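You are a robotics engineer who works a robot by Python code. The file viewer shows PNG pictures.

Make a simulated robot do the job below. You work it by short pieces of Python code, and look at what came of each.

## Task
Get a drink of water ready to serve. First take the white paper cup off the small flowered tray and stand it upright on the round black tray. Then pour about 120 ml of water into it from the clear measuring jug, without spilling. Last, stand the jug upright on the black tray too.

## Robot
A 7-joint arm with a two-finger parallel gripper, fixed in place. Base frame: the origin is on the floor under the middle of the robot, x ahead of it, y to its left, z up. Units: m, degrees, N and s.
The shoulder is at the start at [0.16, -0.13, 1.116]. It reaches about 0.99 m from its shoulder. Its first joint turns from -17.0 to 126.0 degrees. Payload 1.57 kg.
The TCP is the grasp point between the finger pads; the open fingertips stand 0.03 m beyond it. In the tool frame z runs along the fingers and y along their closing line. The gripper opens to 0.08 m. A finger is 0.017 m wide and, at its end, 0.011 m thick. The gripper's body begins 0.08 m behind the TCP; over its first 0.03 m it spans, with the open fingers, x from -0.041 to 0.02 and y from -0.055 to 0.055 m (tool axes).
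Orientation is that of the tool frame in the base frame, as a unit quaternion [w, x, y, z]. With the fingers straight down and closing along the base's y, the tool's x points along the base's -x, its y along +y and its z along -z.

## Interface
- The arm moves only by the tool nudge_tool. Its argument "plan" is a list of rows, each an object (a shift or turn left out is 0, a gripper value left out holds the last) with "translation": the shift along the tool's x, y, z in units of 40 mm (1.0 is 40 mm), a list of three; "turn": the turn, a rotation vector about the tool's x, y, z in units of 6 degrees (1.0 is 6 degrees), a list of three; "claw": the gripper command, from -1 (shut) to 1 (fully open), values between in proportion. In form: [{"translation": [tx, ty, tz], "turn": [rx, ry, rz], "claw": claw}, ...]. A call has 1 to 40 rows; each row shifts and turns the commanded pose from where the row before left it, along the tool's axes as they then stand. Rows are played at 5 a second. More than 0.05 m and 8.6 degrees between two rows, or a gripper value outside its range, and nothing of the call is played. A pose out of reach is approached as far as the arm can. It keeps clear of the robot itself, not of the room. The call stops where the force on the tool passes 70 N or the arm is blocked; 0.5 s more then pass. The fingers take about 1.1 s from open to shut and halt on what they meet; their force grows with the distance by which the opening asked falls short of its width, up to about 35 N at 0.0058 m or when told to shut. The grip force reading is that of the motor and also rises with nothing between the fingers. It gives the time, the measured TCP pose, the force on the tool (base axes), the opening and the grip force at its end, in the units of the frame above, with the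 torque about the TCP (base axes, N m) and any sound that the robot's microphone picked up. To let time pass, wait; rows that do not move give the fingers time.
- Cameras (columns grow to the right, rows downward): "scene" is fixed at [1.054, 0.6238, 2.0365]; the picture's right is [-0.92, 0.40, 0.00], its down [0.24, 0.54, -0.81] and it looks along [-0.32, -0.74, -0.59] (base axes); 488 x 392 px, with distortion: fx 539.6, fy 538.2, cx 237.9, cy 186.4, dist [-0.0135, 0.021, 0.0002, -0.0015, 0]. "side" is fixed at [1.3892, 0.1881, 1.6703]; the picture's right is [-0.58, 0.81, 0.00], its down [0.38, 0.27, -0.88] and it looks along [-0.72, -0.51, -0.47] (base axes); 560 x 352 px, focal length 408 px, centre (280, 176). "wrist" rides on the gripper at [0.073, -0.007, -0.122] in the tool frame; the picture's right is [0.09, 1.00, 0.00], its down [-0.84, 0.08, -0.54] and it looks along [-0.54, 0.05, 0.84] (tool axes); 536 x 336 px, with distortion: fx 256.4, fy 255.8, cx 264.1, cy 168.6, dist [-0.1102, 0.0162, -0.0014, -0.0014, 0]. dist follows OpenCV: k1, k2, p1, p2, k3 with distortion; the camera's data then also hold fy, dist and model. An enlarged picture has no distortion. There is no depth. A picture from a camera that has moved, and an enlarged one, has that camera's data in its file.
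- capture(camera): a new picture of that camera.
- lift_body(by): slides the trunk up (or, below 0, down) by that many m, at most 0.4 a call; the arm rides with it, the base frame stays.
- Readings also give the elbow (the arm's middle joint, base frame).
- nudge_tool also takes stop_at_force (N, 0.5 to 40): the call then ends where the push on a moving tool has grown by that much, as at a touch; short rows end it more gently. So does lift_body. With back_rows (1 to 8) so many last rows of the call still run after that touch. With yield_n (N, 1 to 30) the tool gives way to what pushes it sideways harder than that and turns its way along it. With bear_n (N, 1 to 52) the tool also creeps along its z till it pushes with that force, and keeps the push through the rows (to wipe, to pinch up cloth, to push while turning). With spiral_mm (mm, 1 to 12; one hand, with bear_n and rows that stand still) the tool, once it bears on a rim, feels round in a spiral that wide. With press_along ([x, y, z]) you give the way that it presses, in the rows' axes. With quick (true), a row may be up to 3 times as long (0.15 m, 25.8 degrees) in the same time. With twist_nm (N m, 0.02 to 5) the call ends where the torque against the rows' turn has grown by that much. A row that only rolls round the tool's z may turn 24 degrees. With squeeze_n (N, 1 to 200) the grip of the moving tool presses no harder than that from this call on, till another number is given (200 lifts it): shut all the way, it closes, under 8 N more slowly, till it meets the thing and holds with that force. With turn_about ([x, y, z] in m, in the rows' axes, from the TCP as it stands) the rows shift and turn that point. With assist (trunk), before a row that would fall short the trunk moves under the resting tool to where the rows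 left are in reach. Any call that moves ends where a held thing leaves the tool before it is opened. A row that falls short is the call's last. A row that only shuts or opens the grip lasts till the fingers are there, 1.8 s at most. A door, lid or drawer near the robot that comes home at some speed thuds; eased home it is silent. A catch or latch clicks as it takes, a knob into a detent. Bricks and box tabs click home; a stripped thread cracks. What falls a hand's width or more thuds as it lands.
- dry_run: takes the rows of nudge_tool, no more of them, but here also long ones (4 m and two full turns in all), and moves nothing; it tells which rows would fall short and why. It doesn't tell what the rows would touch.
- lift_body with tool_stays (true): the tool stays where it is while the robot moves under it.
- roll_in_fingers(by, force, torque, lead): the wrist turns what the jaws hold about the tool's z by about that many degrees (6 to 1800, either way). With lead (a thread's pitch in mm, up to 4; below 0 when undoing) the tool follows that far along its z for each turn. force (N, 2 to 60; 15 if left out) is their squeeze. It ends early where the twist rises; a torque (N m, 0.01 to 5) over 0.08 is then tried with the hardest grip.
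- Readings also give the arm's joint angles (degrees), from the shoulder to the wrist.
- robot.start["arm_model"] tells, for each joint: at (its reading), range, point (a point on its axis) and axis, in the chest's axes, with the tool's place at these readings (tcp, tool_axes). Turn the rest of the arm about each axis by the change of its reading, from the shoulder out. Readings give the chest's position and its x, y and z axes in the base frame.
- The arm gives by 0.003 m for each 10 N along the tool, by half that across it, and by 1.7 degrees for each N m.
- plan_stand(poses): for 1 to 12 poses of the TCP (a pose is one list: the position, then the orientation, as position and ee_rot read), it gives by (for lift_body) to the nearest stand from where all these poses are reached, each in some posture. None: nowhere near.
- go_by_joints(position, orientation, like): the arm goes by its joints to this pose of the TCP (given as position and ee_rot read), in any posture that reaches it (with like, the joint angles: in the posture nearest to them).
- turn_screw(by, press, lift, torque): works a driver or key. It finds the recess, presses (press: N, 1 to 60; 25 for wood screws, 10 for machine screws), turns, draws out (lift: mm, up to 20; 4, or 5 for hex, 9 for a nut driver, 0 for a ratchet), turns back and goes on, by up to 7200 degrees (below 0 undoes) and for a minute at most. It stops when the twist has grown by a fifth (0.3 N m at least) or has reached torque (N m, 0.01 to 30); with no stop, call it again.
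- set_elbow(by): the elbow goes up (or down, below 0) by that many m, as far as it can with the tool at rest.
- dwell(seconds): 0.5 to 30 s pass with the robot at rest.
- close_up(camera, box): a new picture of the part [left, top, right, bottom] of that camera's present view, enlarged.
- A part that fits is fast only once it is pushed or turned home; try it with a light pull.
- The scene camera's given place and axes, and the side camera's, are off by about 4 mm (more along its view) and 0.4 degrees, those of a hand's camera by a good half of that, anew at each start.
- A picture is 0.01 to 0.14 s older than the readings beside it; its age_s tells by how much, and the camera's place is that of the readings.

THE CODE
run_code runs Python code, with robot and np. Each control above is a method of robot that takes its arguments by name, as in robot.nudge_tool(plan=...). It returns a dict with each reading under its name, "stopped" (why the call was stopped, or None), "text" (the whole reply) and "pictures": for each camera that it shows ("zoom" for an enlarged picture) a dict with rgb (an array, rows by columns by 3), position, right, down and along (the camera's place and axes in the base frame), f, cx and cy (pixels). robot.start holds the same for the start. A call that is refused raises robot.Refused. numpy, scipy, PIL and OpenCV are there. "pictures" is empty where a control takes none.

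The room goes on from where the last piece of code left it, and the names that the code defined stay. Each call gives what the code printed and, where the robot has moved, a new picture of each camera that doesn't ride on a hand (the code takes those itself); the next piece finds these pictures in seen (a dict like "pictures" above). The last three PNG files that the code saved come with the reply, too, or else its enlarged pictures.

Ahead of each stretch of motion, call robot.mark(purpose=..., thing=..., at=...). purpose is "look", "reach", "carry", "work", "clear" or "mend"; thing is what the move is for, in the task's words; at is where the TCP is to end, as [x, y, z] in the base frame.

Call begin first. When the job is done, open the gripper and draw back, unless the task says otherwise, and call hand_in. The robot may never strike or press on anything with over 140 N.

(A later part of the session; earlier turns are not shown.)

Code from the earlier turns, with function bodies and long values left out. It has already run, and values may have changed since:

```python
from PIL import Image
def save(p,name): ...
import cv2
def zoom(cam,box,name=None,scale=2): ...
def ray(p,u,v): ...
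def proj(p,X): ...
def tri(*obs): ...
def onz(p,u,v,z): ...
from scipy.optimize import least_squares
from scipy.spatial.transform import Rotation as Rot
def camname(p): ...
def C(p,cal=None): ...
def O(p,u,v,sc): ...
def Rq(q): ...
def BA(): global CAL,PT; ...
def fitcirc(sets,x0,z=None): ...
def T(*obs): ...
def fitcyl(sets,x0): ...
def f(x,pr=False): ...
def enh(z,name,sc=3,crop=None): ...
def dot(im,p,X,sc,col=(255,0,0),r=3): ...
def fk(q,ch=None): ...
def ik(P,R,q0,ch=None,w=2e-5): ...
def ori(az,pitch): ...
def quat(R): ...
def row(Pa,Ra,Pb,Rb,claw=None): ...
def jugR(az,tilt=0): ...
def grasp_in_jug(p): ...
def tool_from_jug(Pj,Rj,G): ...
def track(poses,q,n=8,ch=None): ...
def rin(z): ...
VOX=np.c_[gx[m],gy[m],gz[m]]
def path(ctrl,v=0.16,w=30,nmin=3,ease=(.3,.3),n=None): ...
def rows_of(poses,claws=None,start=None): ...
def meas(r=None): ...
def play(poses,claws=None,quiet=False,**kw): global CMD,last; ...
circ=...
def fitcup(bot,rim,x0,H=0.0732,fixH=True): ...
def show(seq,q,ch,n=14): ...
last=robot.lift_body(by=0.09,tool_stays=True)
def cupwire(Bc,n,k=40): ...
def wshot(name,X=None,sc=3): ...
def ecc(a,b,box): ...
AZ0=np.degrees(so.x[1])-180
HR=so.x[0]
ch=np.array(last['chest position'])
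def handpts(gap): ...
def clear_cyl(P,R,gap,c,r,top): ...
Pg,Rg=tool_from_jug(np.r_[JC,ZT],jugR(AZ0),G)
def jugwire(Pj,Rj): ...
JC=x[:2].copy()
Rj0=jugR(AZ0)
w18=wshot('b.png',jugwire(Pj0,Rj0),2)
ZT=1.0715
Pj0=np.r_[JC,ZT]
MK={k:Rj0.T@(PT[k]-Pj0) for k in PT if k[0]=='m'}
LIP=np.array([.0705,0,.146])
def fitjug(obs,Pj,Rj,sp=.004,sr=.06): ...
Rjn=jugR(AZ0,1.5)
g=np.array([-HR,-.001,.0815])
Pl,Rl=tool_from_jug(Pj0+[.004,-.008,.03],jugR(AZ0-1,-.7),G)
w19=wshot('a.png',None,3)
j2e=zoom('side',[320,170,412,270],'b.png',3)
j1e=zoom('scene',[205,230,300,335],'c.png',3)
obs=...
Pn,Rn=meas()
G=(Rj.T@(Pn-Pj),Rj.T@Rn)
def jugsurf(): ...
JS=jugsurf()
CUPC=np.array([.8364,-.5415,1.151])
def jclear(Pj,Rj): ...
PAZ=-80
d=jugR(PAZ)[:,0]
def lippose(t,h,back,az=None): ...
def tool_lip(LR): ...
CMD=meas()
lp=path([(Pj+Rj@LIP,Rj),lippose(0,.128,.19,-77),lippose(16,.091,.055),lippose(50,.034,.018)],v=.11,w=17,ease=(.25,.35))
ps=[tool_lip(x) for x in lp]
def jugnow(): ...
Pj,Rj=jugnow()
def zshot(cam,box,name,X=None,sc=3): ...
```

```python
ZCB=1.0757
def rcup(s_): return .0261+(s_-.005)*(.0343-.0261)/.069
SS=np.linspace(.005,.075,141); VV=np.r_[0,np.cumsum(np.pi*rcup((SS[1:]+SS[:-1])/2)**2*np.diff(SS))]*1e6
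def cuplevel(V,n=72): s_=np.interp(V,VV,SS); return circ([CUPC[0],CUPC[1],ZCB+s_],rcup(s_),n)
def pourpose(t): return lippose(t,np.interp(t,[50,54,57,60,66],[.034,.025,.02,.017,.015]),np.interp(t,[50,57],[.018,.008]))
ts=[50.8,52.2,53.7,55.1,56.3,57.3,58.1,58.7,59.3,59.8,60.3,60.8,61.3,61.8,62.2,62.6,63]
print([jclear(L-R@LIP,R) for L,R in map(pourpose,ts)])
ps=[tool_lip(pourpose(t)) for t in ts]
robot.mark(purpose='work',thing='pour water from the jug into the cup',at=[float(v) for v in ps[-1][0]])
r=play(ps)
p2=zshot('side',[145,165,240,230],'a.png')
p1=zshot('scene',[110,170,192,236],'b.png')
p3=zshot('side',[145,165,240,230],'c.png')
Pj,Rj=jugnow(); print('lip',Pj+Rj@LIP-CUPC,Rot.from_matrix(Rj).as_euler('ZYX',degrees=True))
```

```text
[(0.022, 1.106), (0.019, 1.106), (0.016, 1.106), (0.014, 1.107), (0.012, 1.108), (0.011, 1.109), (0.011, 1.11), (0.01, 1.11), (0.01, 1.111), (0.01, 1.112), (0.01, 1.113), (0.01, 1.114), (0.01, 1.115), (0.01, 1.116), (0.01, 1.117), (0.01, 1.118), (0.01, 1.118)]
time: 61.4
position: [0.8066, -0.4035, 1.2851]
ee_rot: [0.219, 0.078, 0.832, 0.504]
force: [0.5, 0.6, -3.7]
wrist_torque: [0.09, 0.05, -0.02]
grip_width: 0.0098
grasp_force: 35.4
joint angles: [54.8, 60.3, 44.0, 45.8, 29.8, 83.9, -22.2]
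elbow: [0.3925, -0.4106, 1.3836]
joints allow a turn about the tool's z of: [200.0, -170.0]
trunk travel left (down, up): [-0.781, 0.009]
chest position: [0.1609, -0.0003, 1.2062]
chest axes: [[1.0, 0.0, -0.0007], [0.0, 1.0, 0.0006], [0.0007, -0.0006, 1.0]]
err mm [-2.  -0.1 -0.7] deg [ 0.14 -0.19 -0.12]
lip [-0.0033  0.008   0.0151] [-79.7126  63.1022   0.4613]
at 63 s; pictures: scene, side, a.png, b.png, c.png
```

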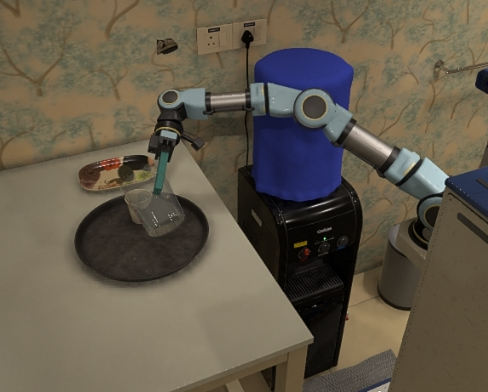

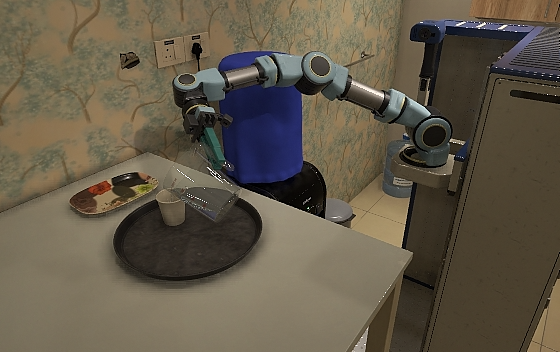

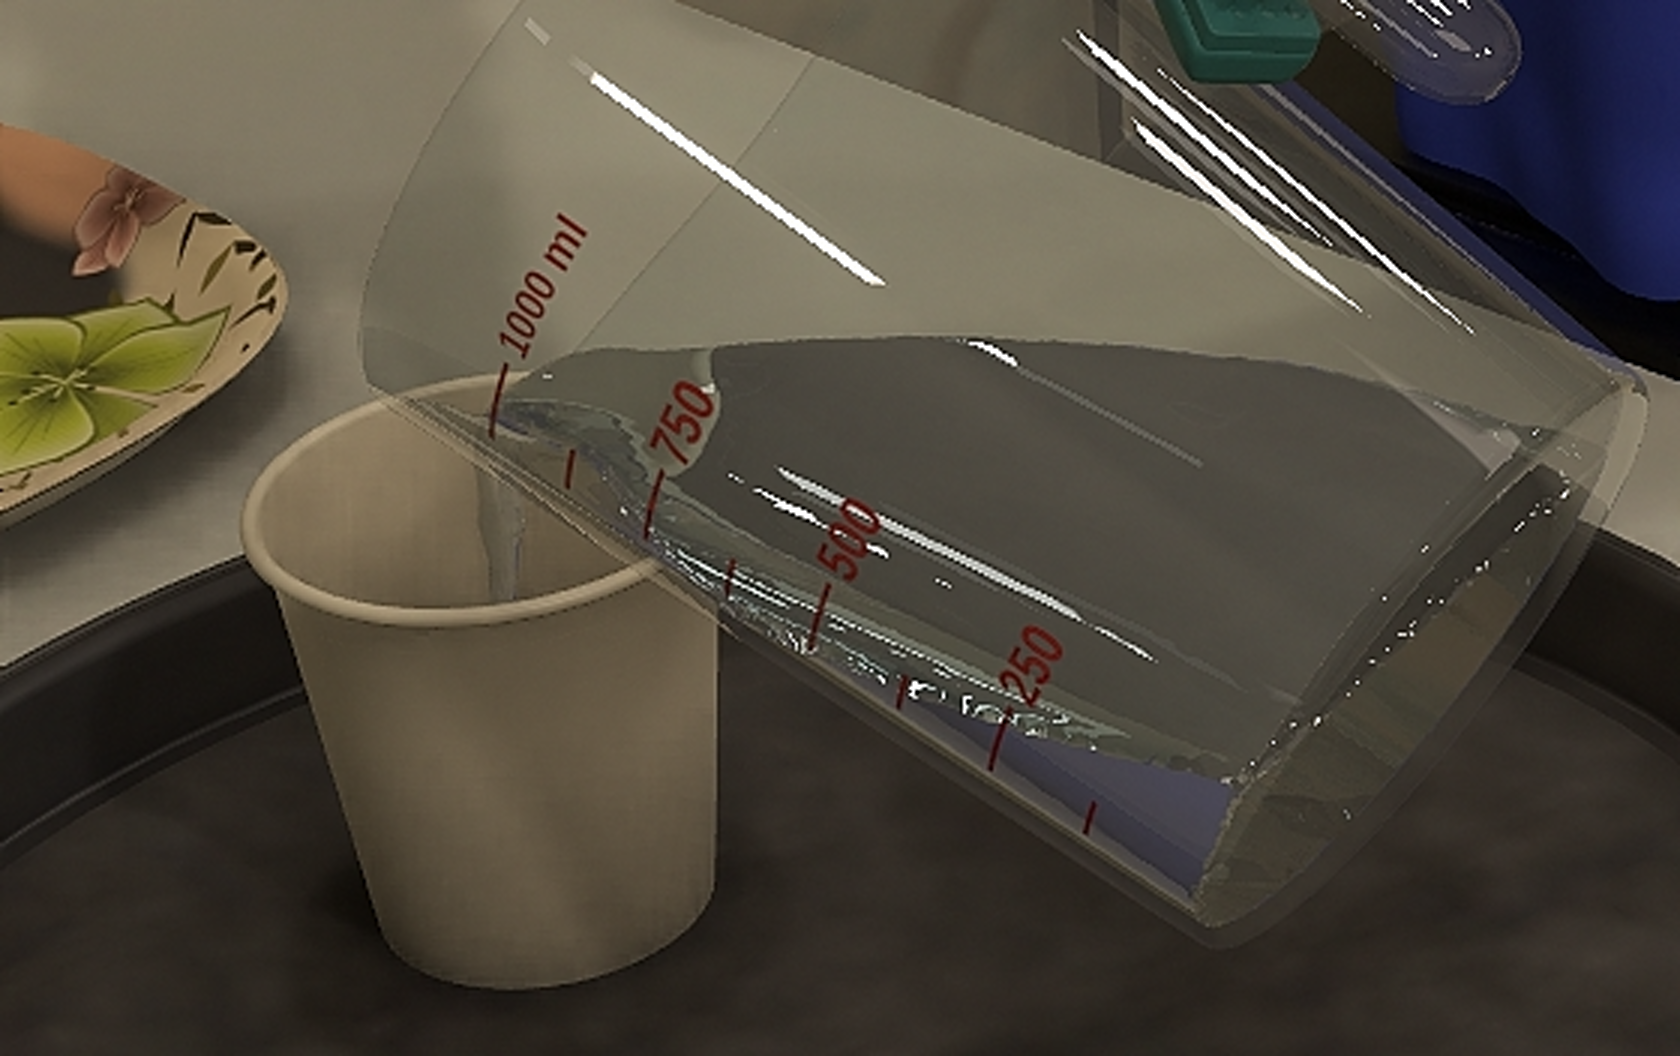

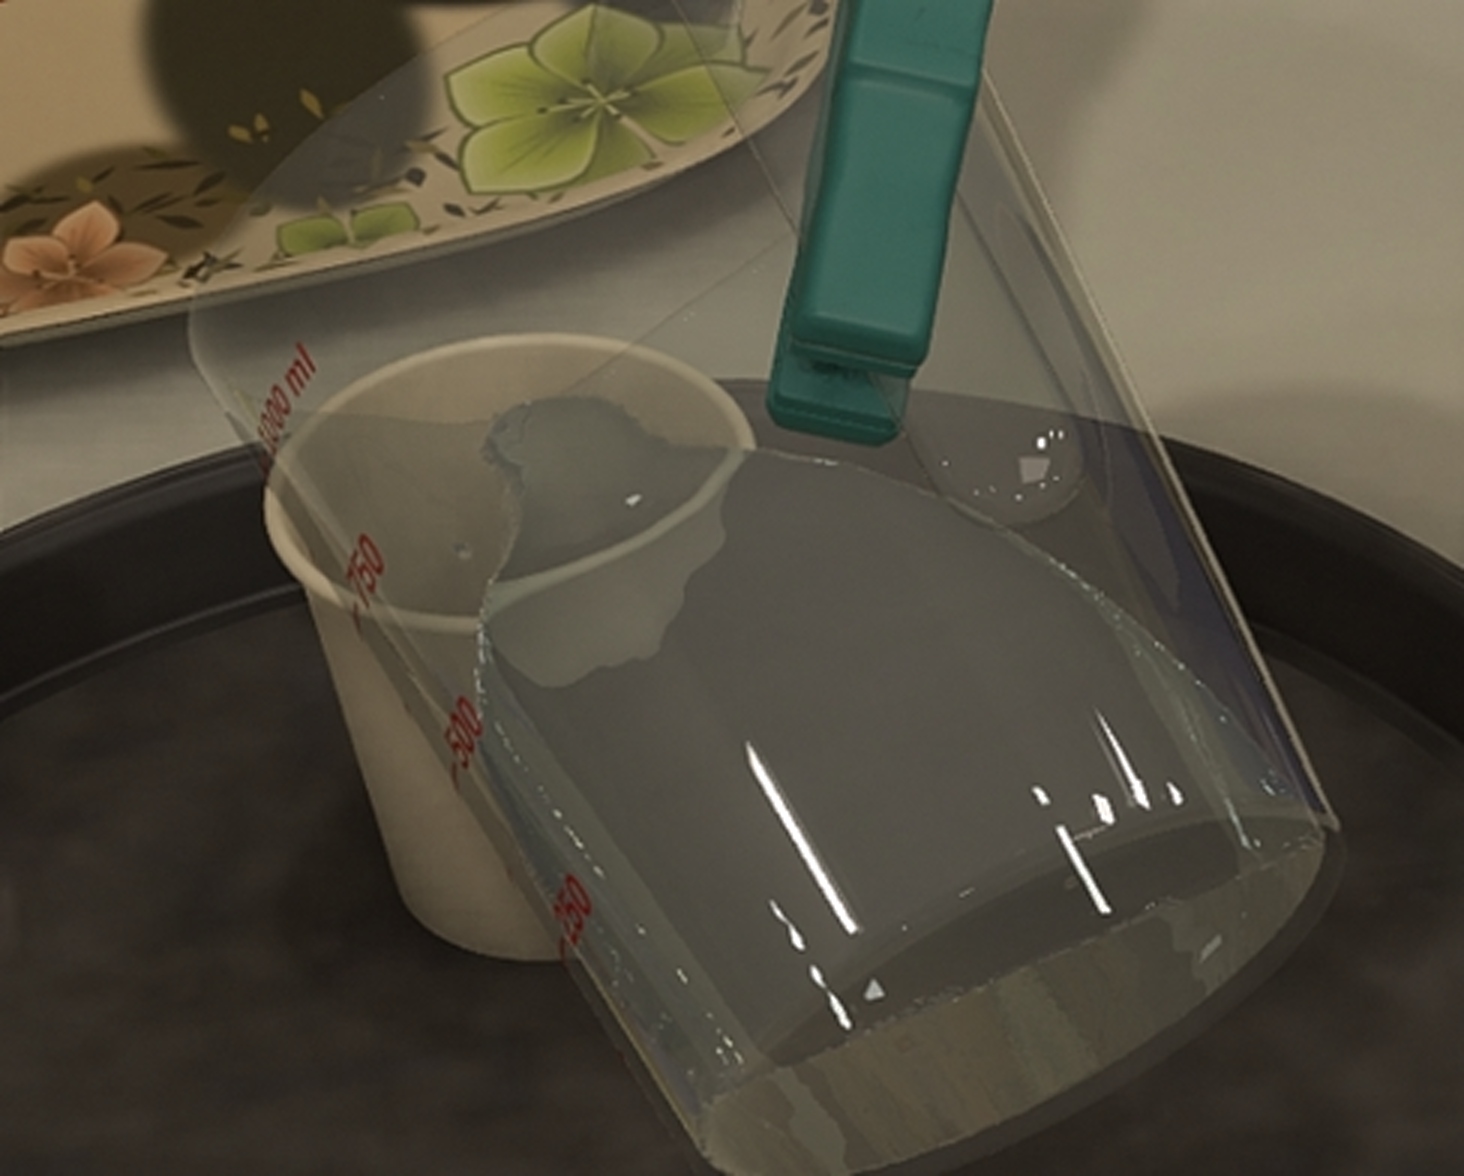

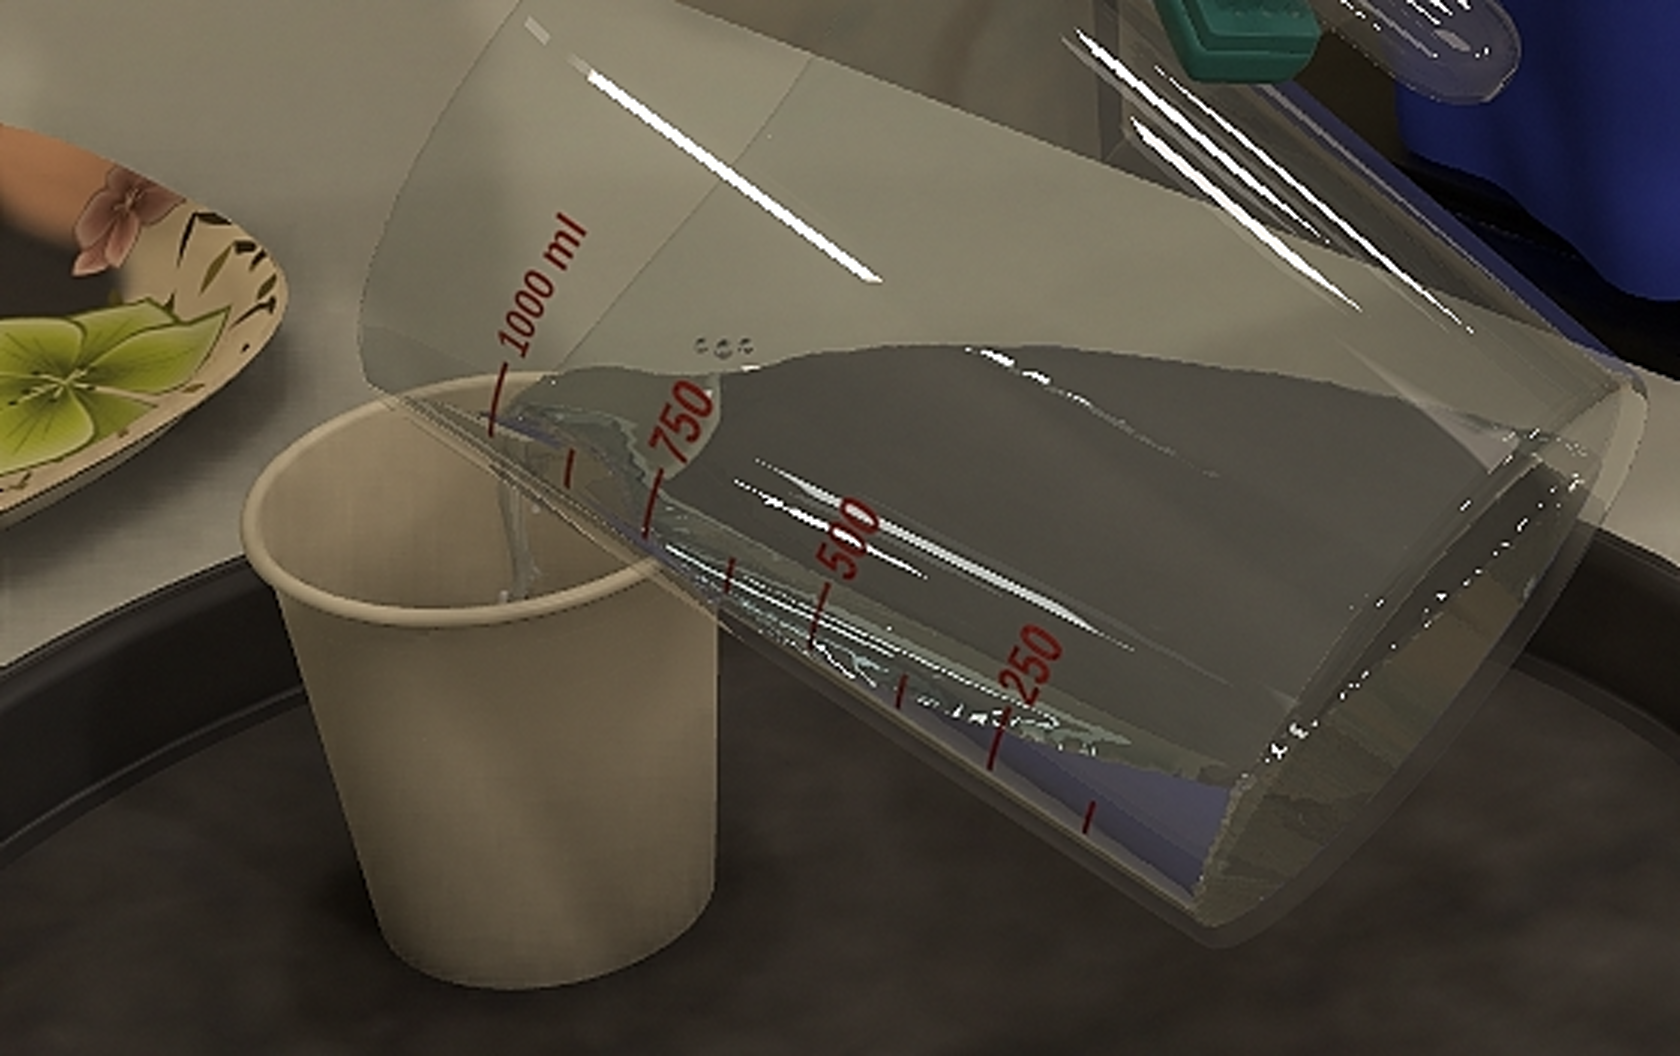

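```python
def waterline(Pj,Rj,V):
    up=Rj[2]; h=np.partition(VOX[::7]@up,int(V*1000/7))[int(V*1000/7)]; L=[]
    for a in np.radians(np.arange(-180,180,3)):
        c=up[0]*np.cos(a)+up[1]*np.sin(a); r0=rin(0); z=(h-r0*c)/(up[2]+.063*c)
        if .0047<z<.146: L.append([rin(z)*np.cos(a),rin(z)*np.sin(a),z])
    for y in np.linspace(-.048,.048,21):
        x=(h-up[2]*.0047-up[1]*y)/up[0]
        if np.hypot(x,y)<.0482: L.append([x,y,.0047])
    return Pj+np.array(L)@Rj.T
COLS=[(255,0,0),(0,255,0),(0,160,255),(255,255,0)]
def over(z,name,Vj=(),Vc=(),sc=3,gain=1.35):
    im=np.clip(cv2.resize(z['rgb'],None,fx=sc,fy=sc,interpolation=cv2.INTER_CUBIC)*gain,0,255).astype(np.uint8)
    Pj,Rj=jugnow()
    for V,c in zip(Vj,COLS): dot(im,z,waterline(Pj,Rj,V),sc,c,2)
    for V,c in zip(Vc,COLS):
        X=cuplevel(V,48); X=X[(X-CUPC)[:,:2]@(z['position']-CUPC)[:2]<0]; dot(im,z,X,sc,c,2)
    Image.fromarray(im).save(name)
q2=zoom('side',[145,165,240,230]);q1=zoom('scene',[110,170,192,236])
over(q2,'a.png',(275,235,195),(60,90,120));over(q1,'b.png',(275,235,195),(60,90,120))
```

```text
at 67 s; pictures: a.png, b.png
```

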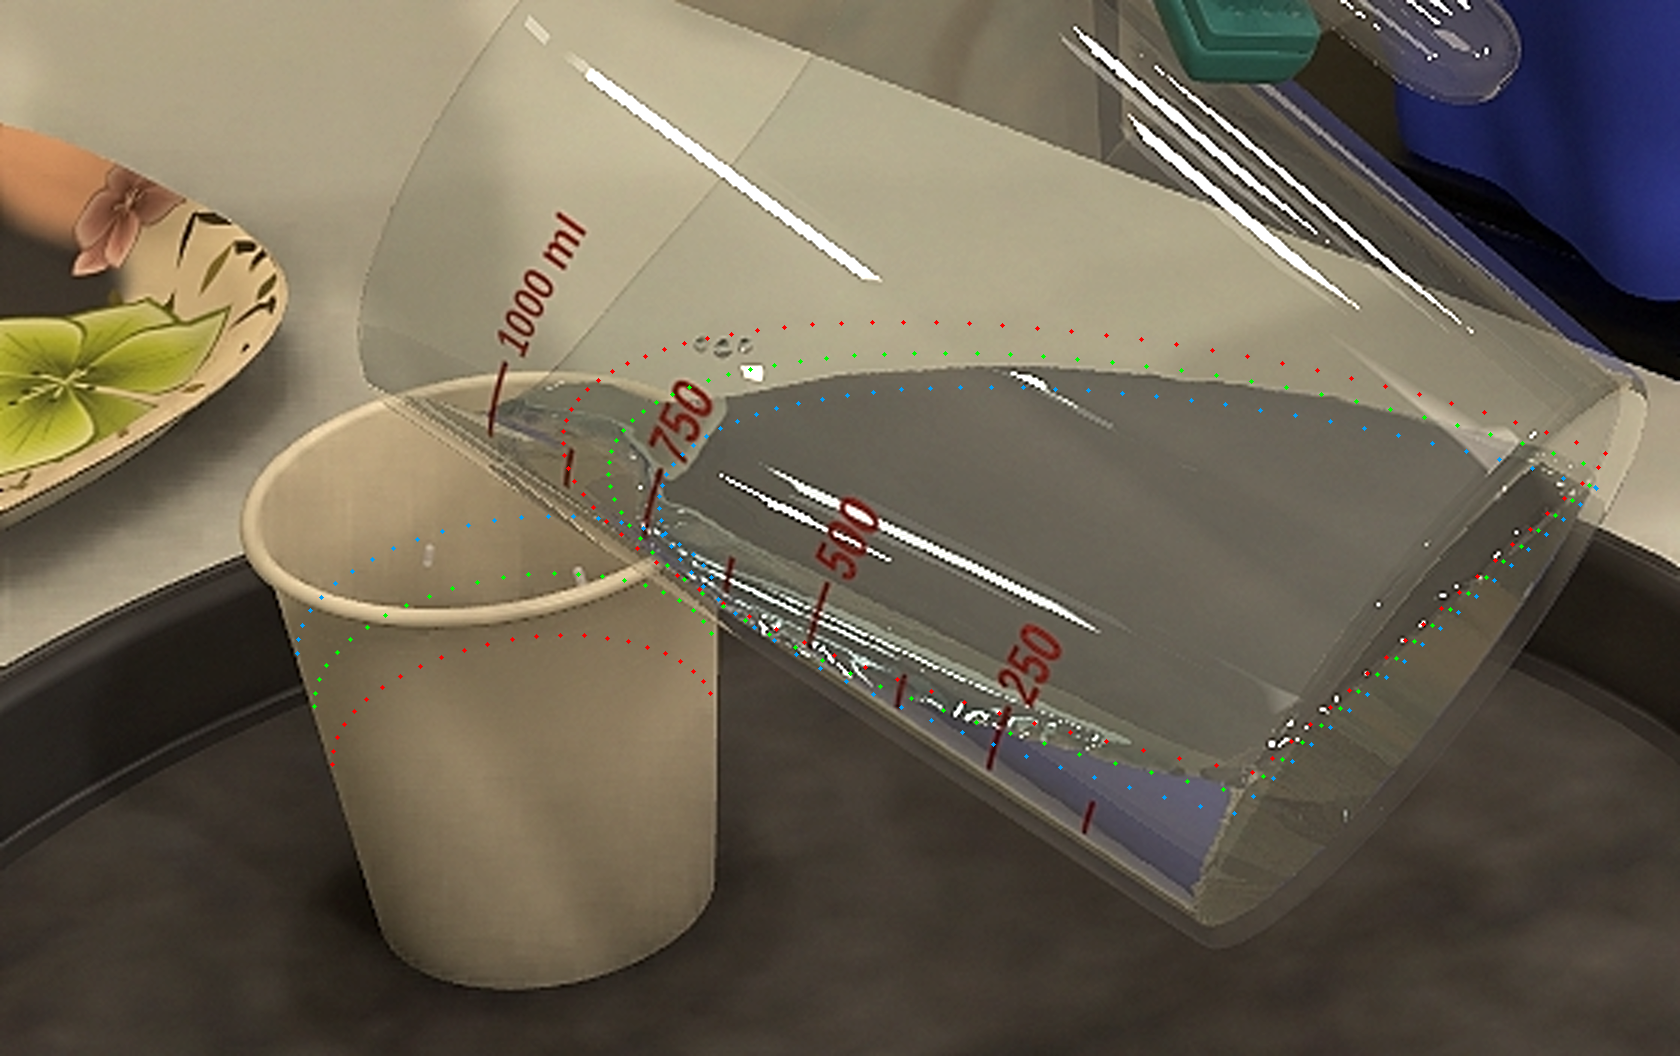

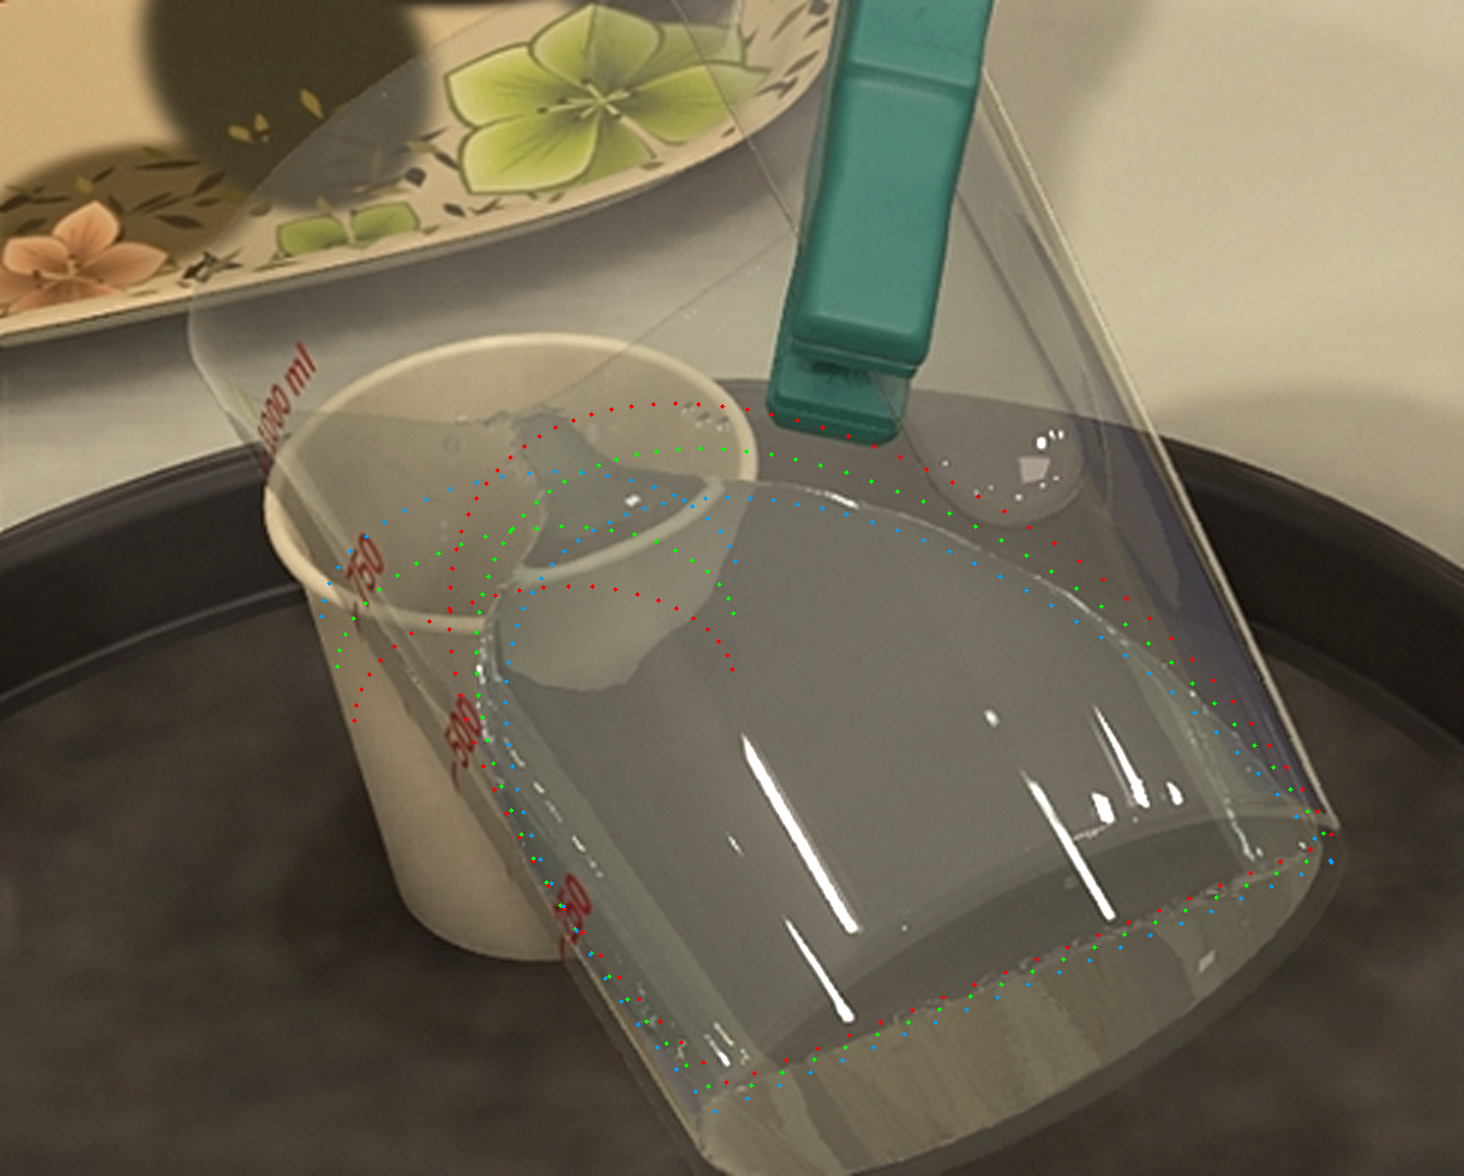

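```python
def pourpose2(t): return lippose(t,np.interp(t,[63,66],[.016,.014]),np.interp(t,[63,65],[.008,.005]))
ts=[63.5,64.1,64.7,65.2,65.6,66.0,66.3,66.5]
ps=[tool_lip(pourpose2(t)) for t in ts]
robot.mark(purpose='work',thing='pour water from the jug into the cup',at=[float(v) for v in ps[-1][0]])
r=play(ps)
q0=zoom('side',[145,165,240,230])
last=robot.dwell(seconds=2); print(last['text'])
q2=zoom('side',[145,165,240,230]);q1=zoom('scene',[110,170,192,236])
over(q0,'a.png');over(q2,'b.png',(195,155),(90,120,150));over(q1,'c.png',(195,155),(90,120,150))
Pj,Rj=jugnow(); print('lip',Pj+Rj@LIP-CUPC,Rot.from_matrix(Rj).as_euler('ZYX',degrees=True))
```

```text
time: 69.0
position: [0.8098, -0.4125, 1.2922]
ee_rot: [0.214, 0.085, 0.818, 0.527]
force: [0.2, 0.2, -4.0]
wrist_torque: [0.07, 0.04, 0.03]
grip_width: 0.0098
grasp_force: 34.7
joint angles: [53.6, 63.1, 44.3, 39.7, 30.8, 87.9, -19.0]
elbow: [0.3996, -0.4142, 1.3615]
joints allow a turn about the tool's z of: [200.0, -170.0]
trunk travel left (down, up): [-0.781, 0.009]
chest position: [0.1609, -0.0002, 1.2062]
chest axes: [[1.0, 0.0, -0.0007], [0.0, 1.0, 0.0005], [0.0007, -0.0005, 1.0]]
err mm [-0.6  1.3  0.5] deg [-0.09 -0.47 -0.07]
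time: 71.4
position: [0.8095, -0.4128, 1.2919]
ee_rot: [0.213, 0.086, 0.818, 0.528]
force: [0.8, -0.1, -3.0]
mean force: [0.04, 0.21, -3.65]
wrist_torque: [0.08, 0.04, 0.01]
grip_width: 0.0098
grasp_force: 34.7
joint angles: [53.7, 63.1, 44.3, 39.7, 30.9, 87.9, -19.0]
elbow: [0.3996, -0.4142, 1.3615]
trunk travel left (down, up): [-0.781, 0.009]
chest position: [0.1608, -0.0002, 1.2062]
chest axes: [[1.0, 0.0, -0.0007], [0.0, 1.0, 0.0005], [0.0007, -0.0005, 1.0]]
lip [-0.0013  0.0059  0.0143] [-79.3353  66.4815   0.8107]
at 72 s; pictures: scene, side, a.png, b.png, c.png
```

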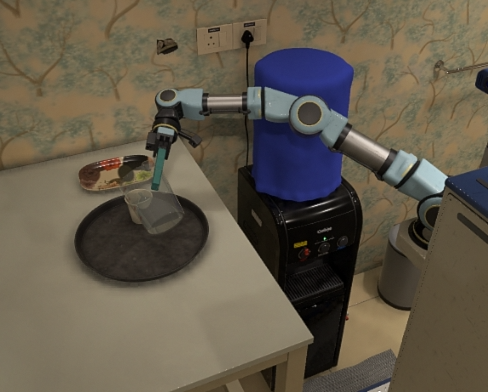

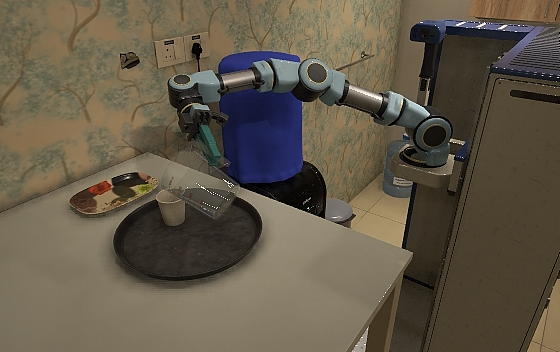

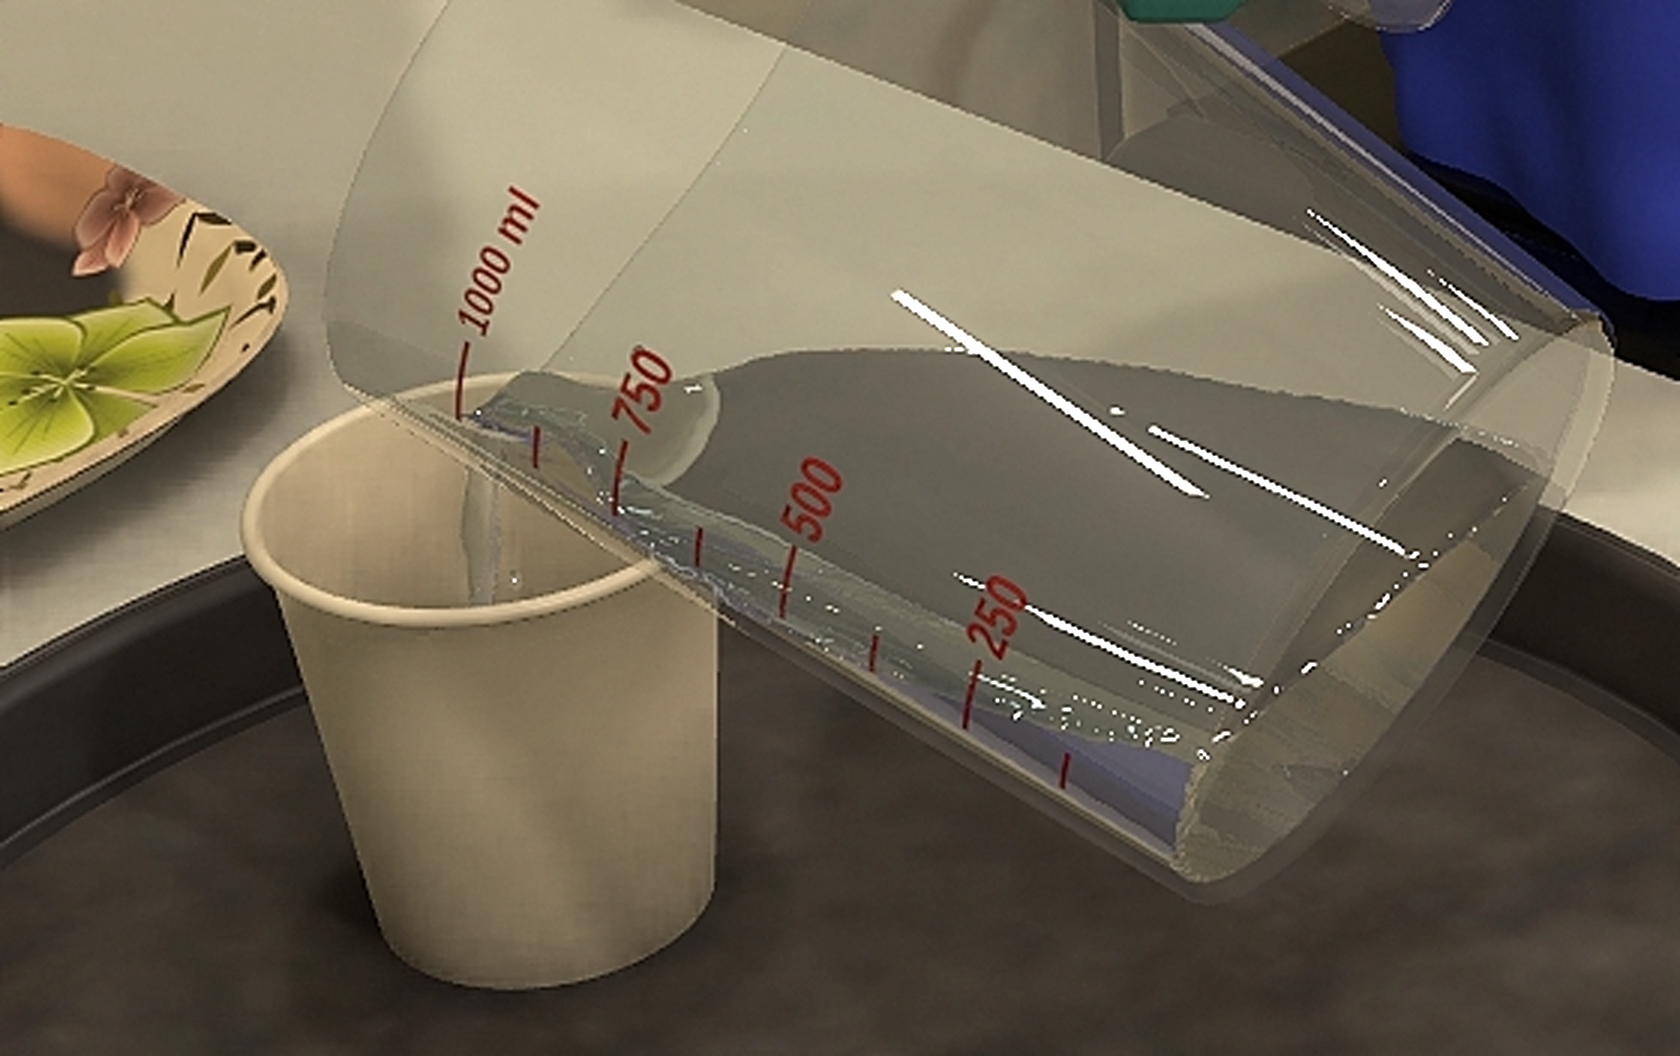

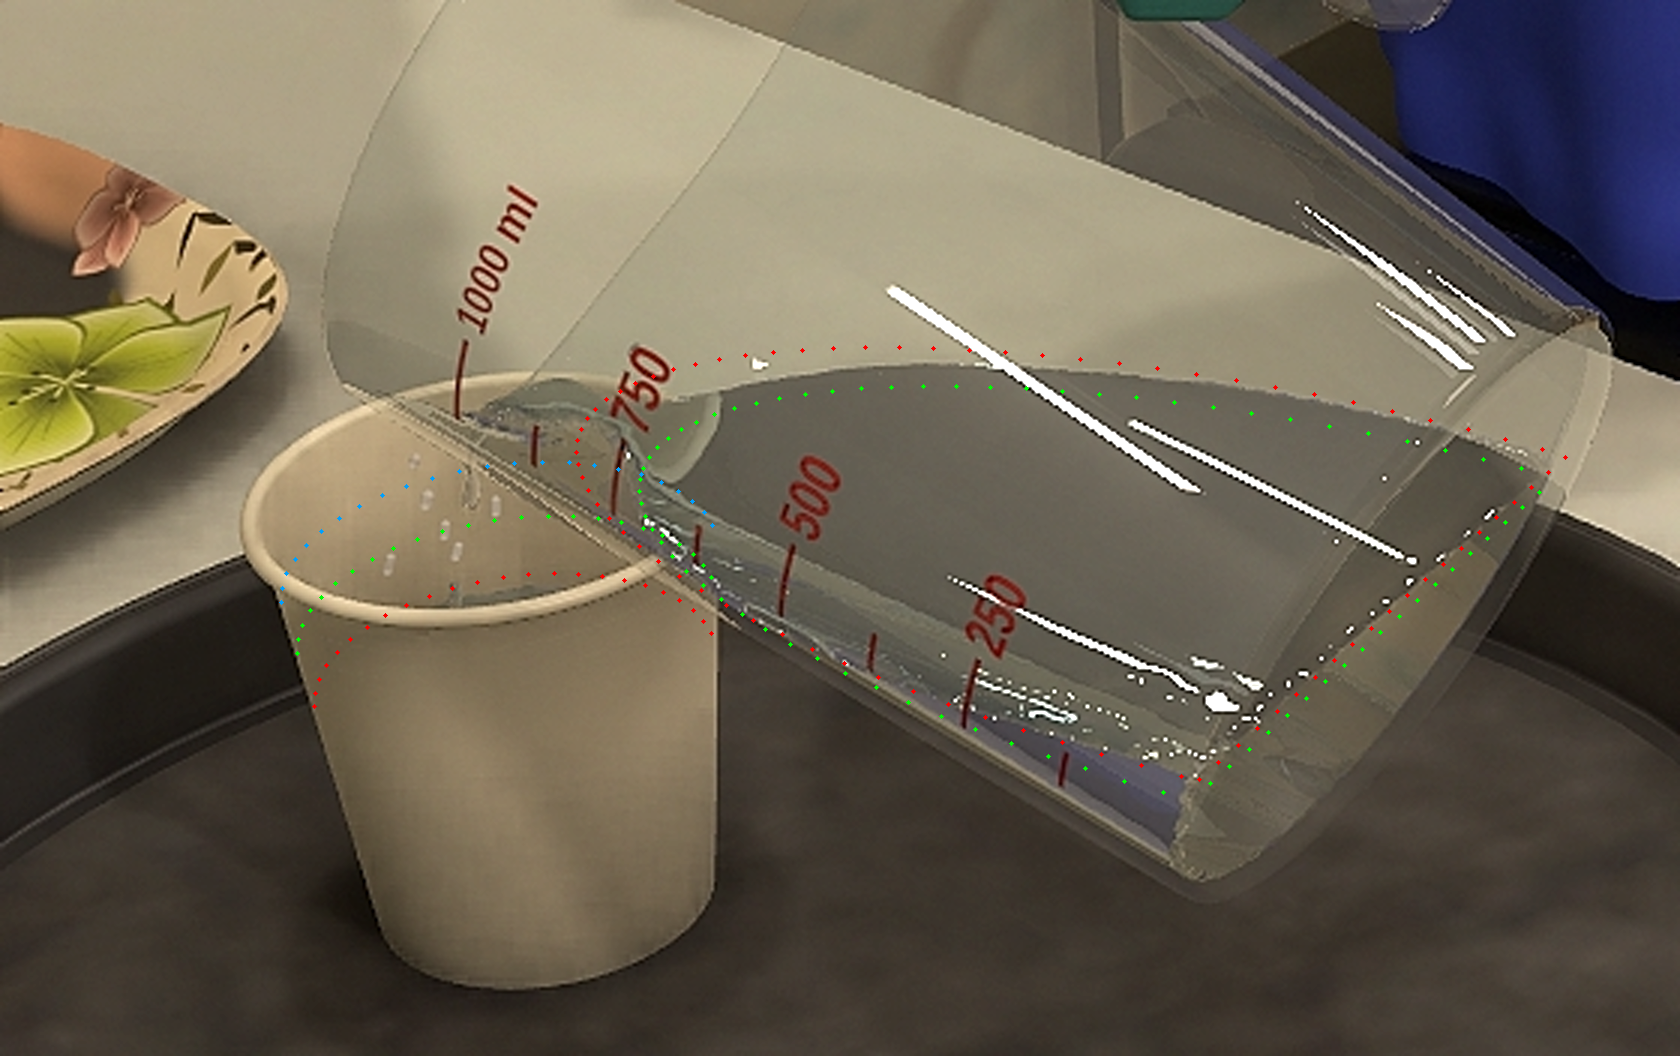

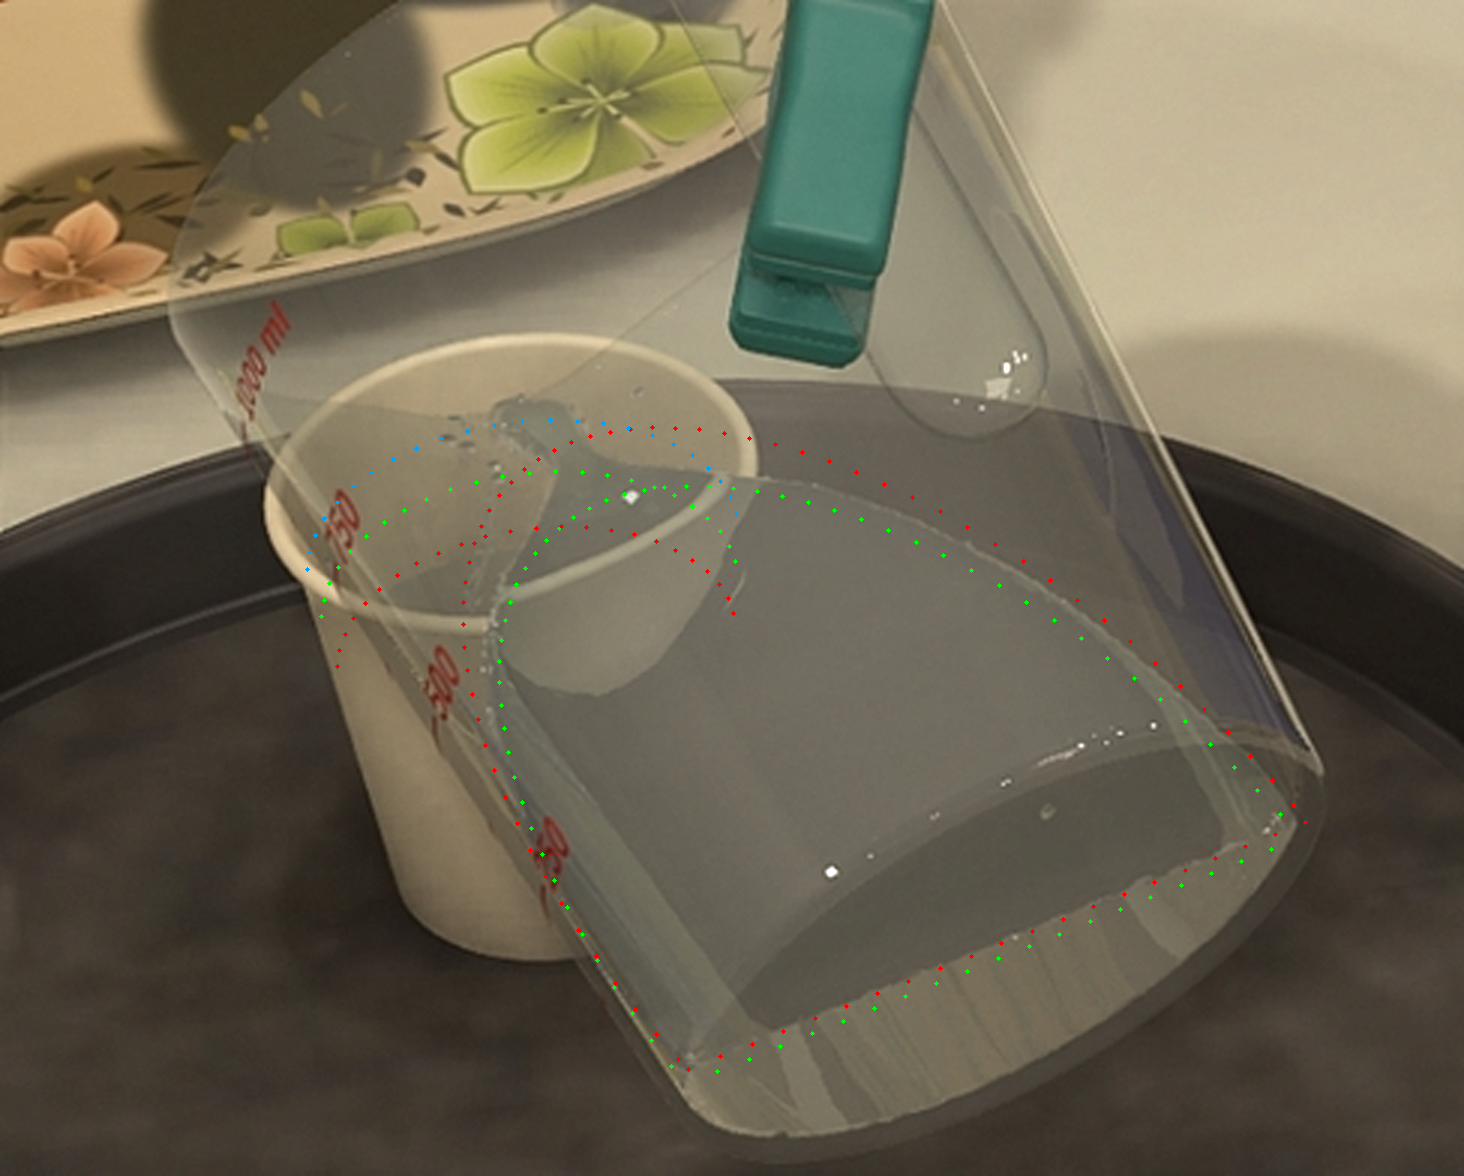

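```python
q0=zoom('side',[145,165,240,230])
ts=[66.9,67.4,67.8,68.1,68.2]
ps=[tool_lip(pourpose2(t)) for t in ts]
robot.mark(purpose='work',thing='pour water from the jug into the cup',at=[float(v) for v in ps[-1][0]])
r=play(ps,quiet=True)
last=robot.dwell(seconds=1.5); print(last['text'])
q2=zoom('side',[145,165,240,230]);q1=zoom('scene',[110,170,192,236])
over(q0,'a.png',(),(90,120,150));over(q2,'b.png',(175,155,135),(90,120,150));over(q1,'c.png',(),(90,120,150))
Pj,Rj=jugnow(); print('lip',Pj+Rj@LIP-CUPC,Rot.from_matrix(Rj).as_euler('ZYX',degrees=True))
```

```text
time: 78.3
position: [0.8111, -0.4182, 1.2959]
ee_rot: [0.209, 0.09, 0.812, 0.538]
force: [0.5, 1.4, -3.7]
mean force: [-0.08, -0.01, -3.28]
wrist_torque: [0.08, 0.02, 0.01]
grip_width: 0.0098
grasp_force: 34.9
joint angles: [52.9, 64.5, 44.4, 36.4, 31.4, 90.1, -17.0]
elbow: [0.4063, -0.4136, 1.3562]
trunk travel left (down, up): [-0.781, 0.009]
chest position: [0.1608, -0.0002, 1.2062]
chest axes: [[1.0, 0.0, -0.0007], [0.0, 1.0, 0.0005], [0.0007, -0.0005, 1.0]]
lip [-0.0004  0.0038  0.0151] [-79.5261  67.9619   0.5475]
at 79 s; pictures: scene, side, a.png, b.png, c.png
```

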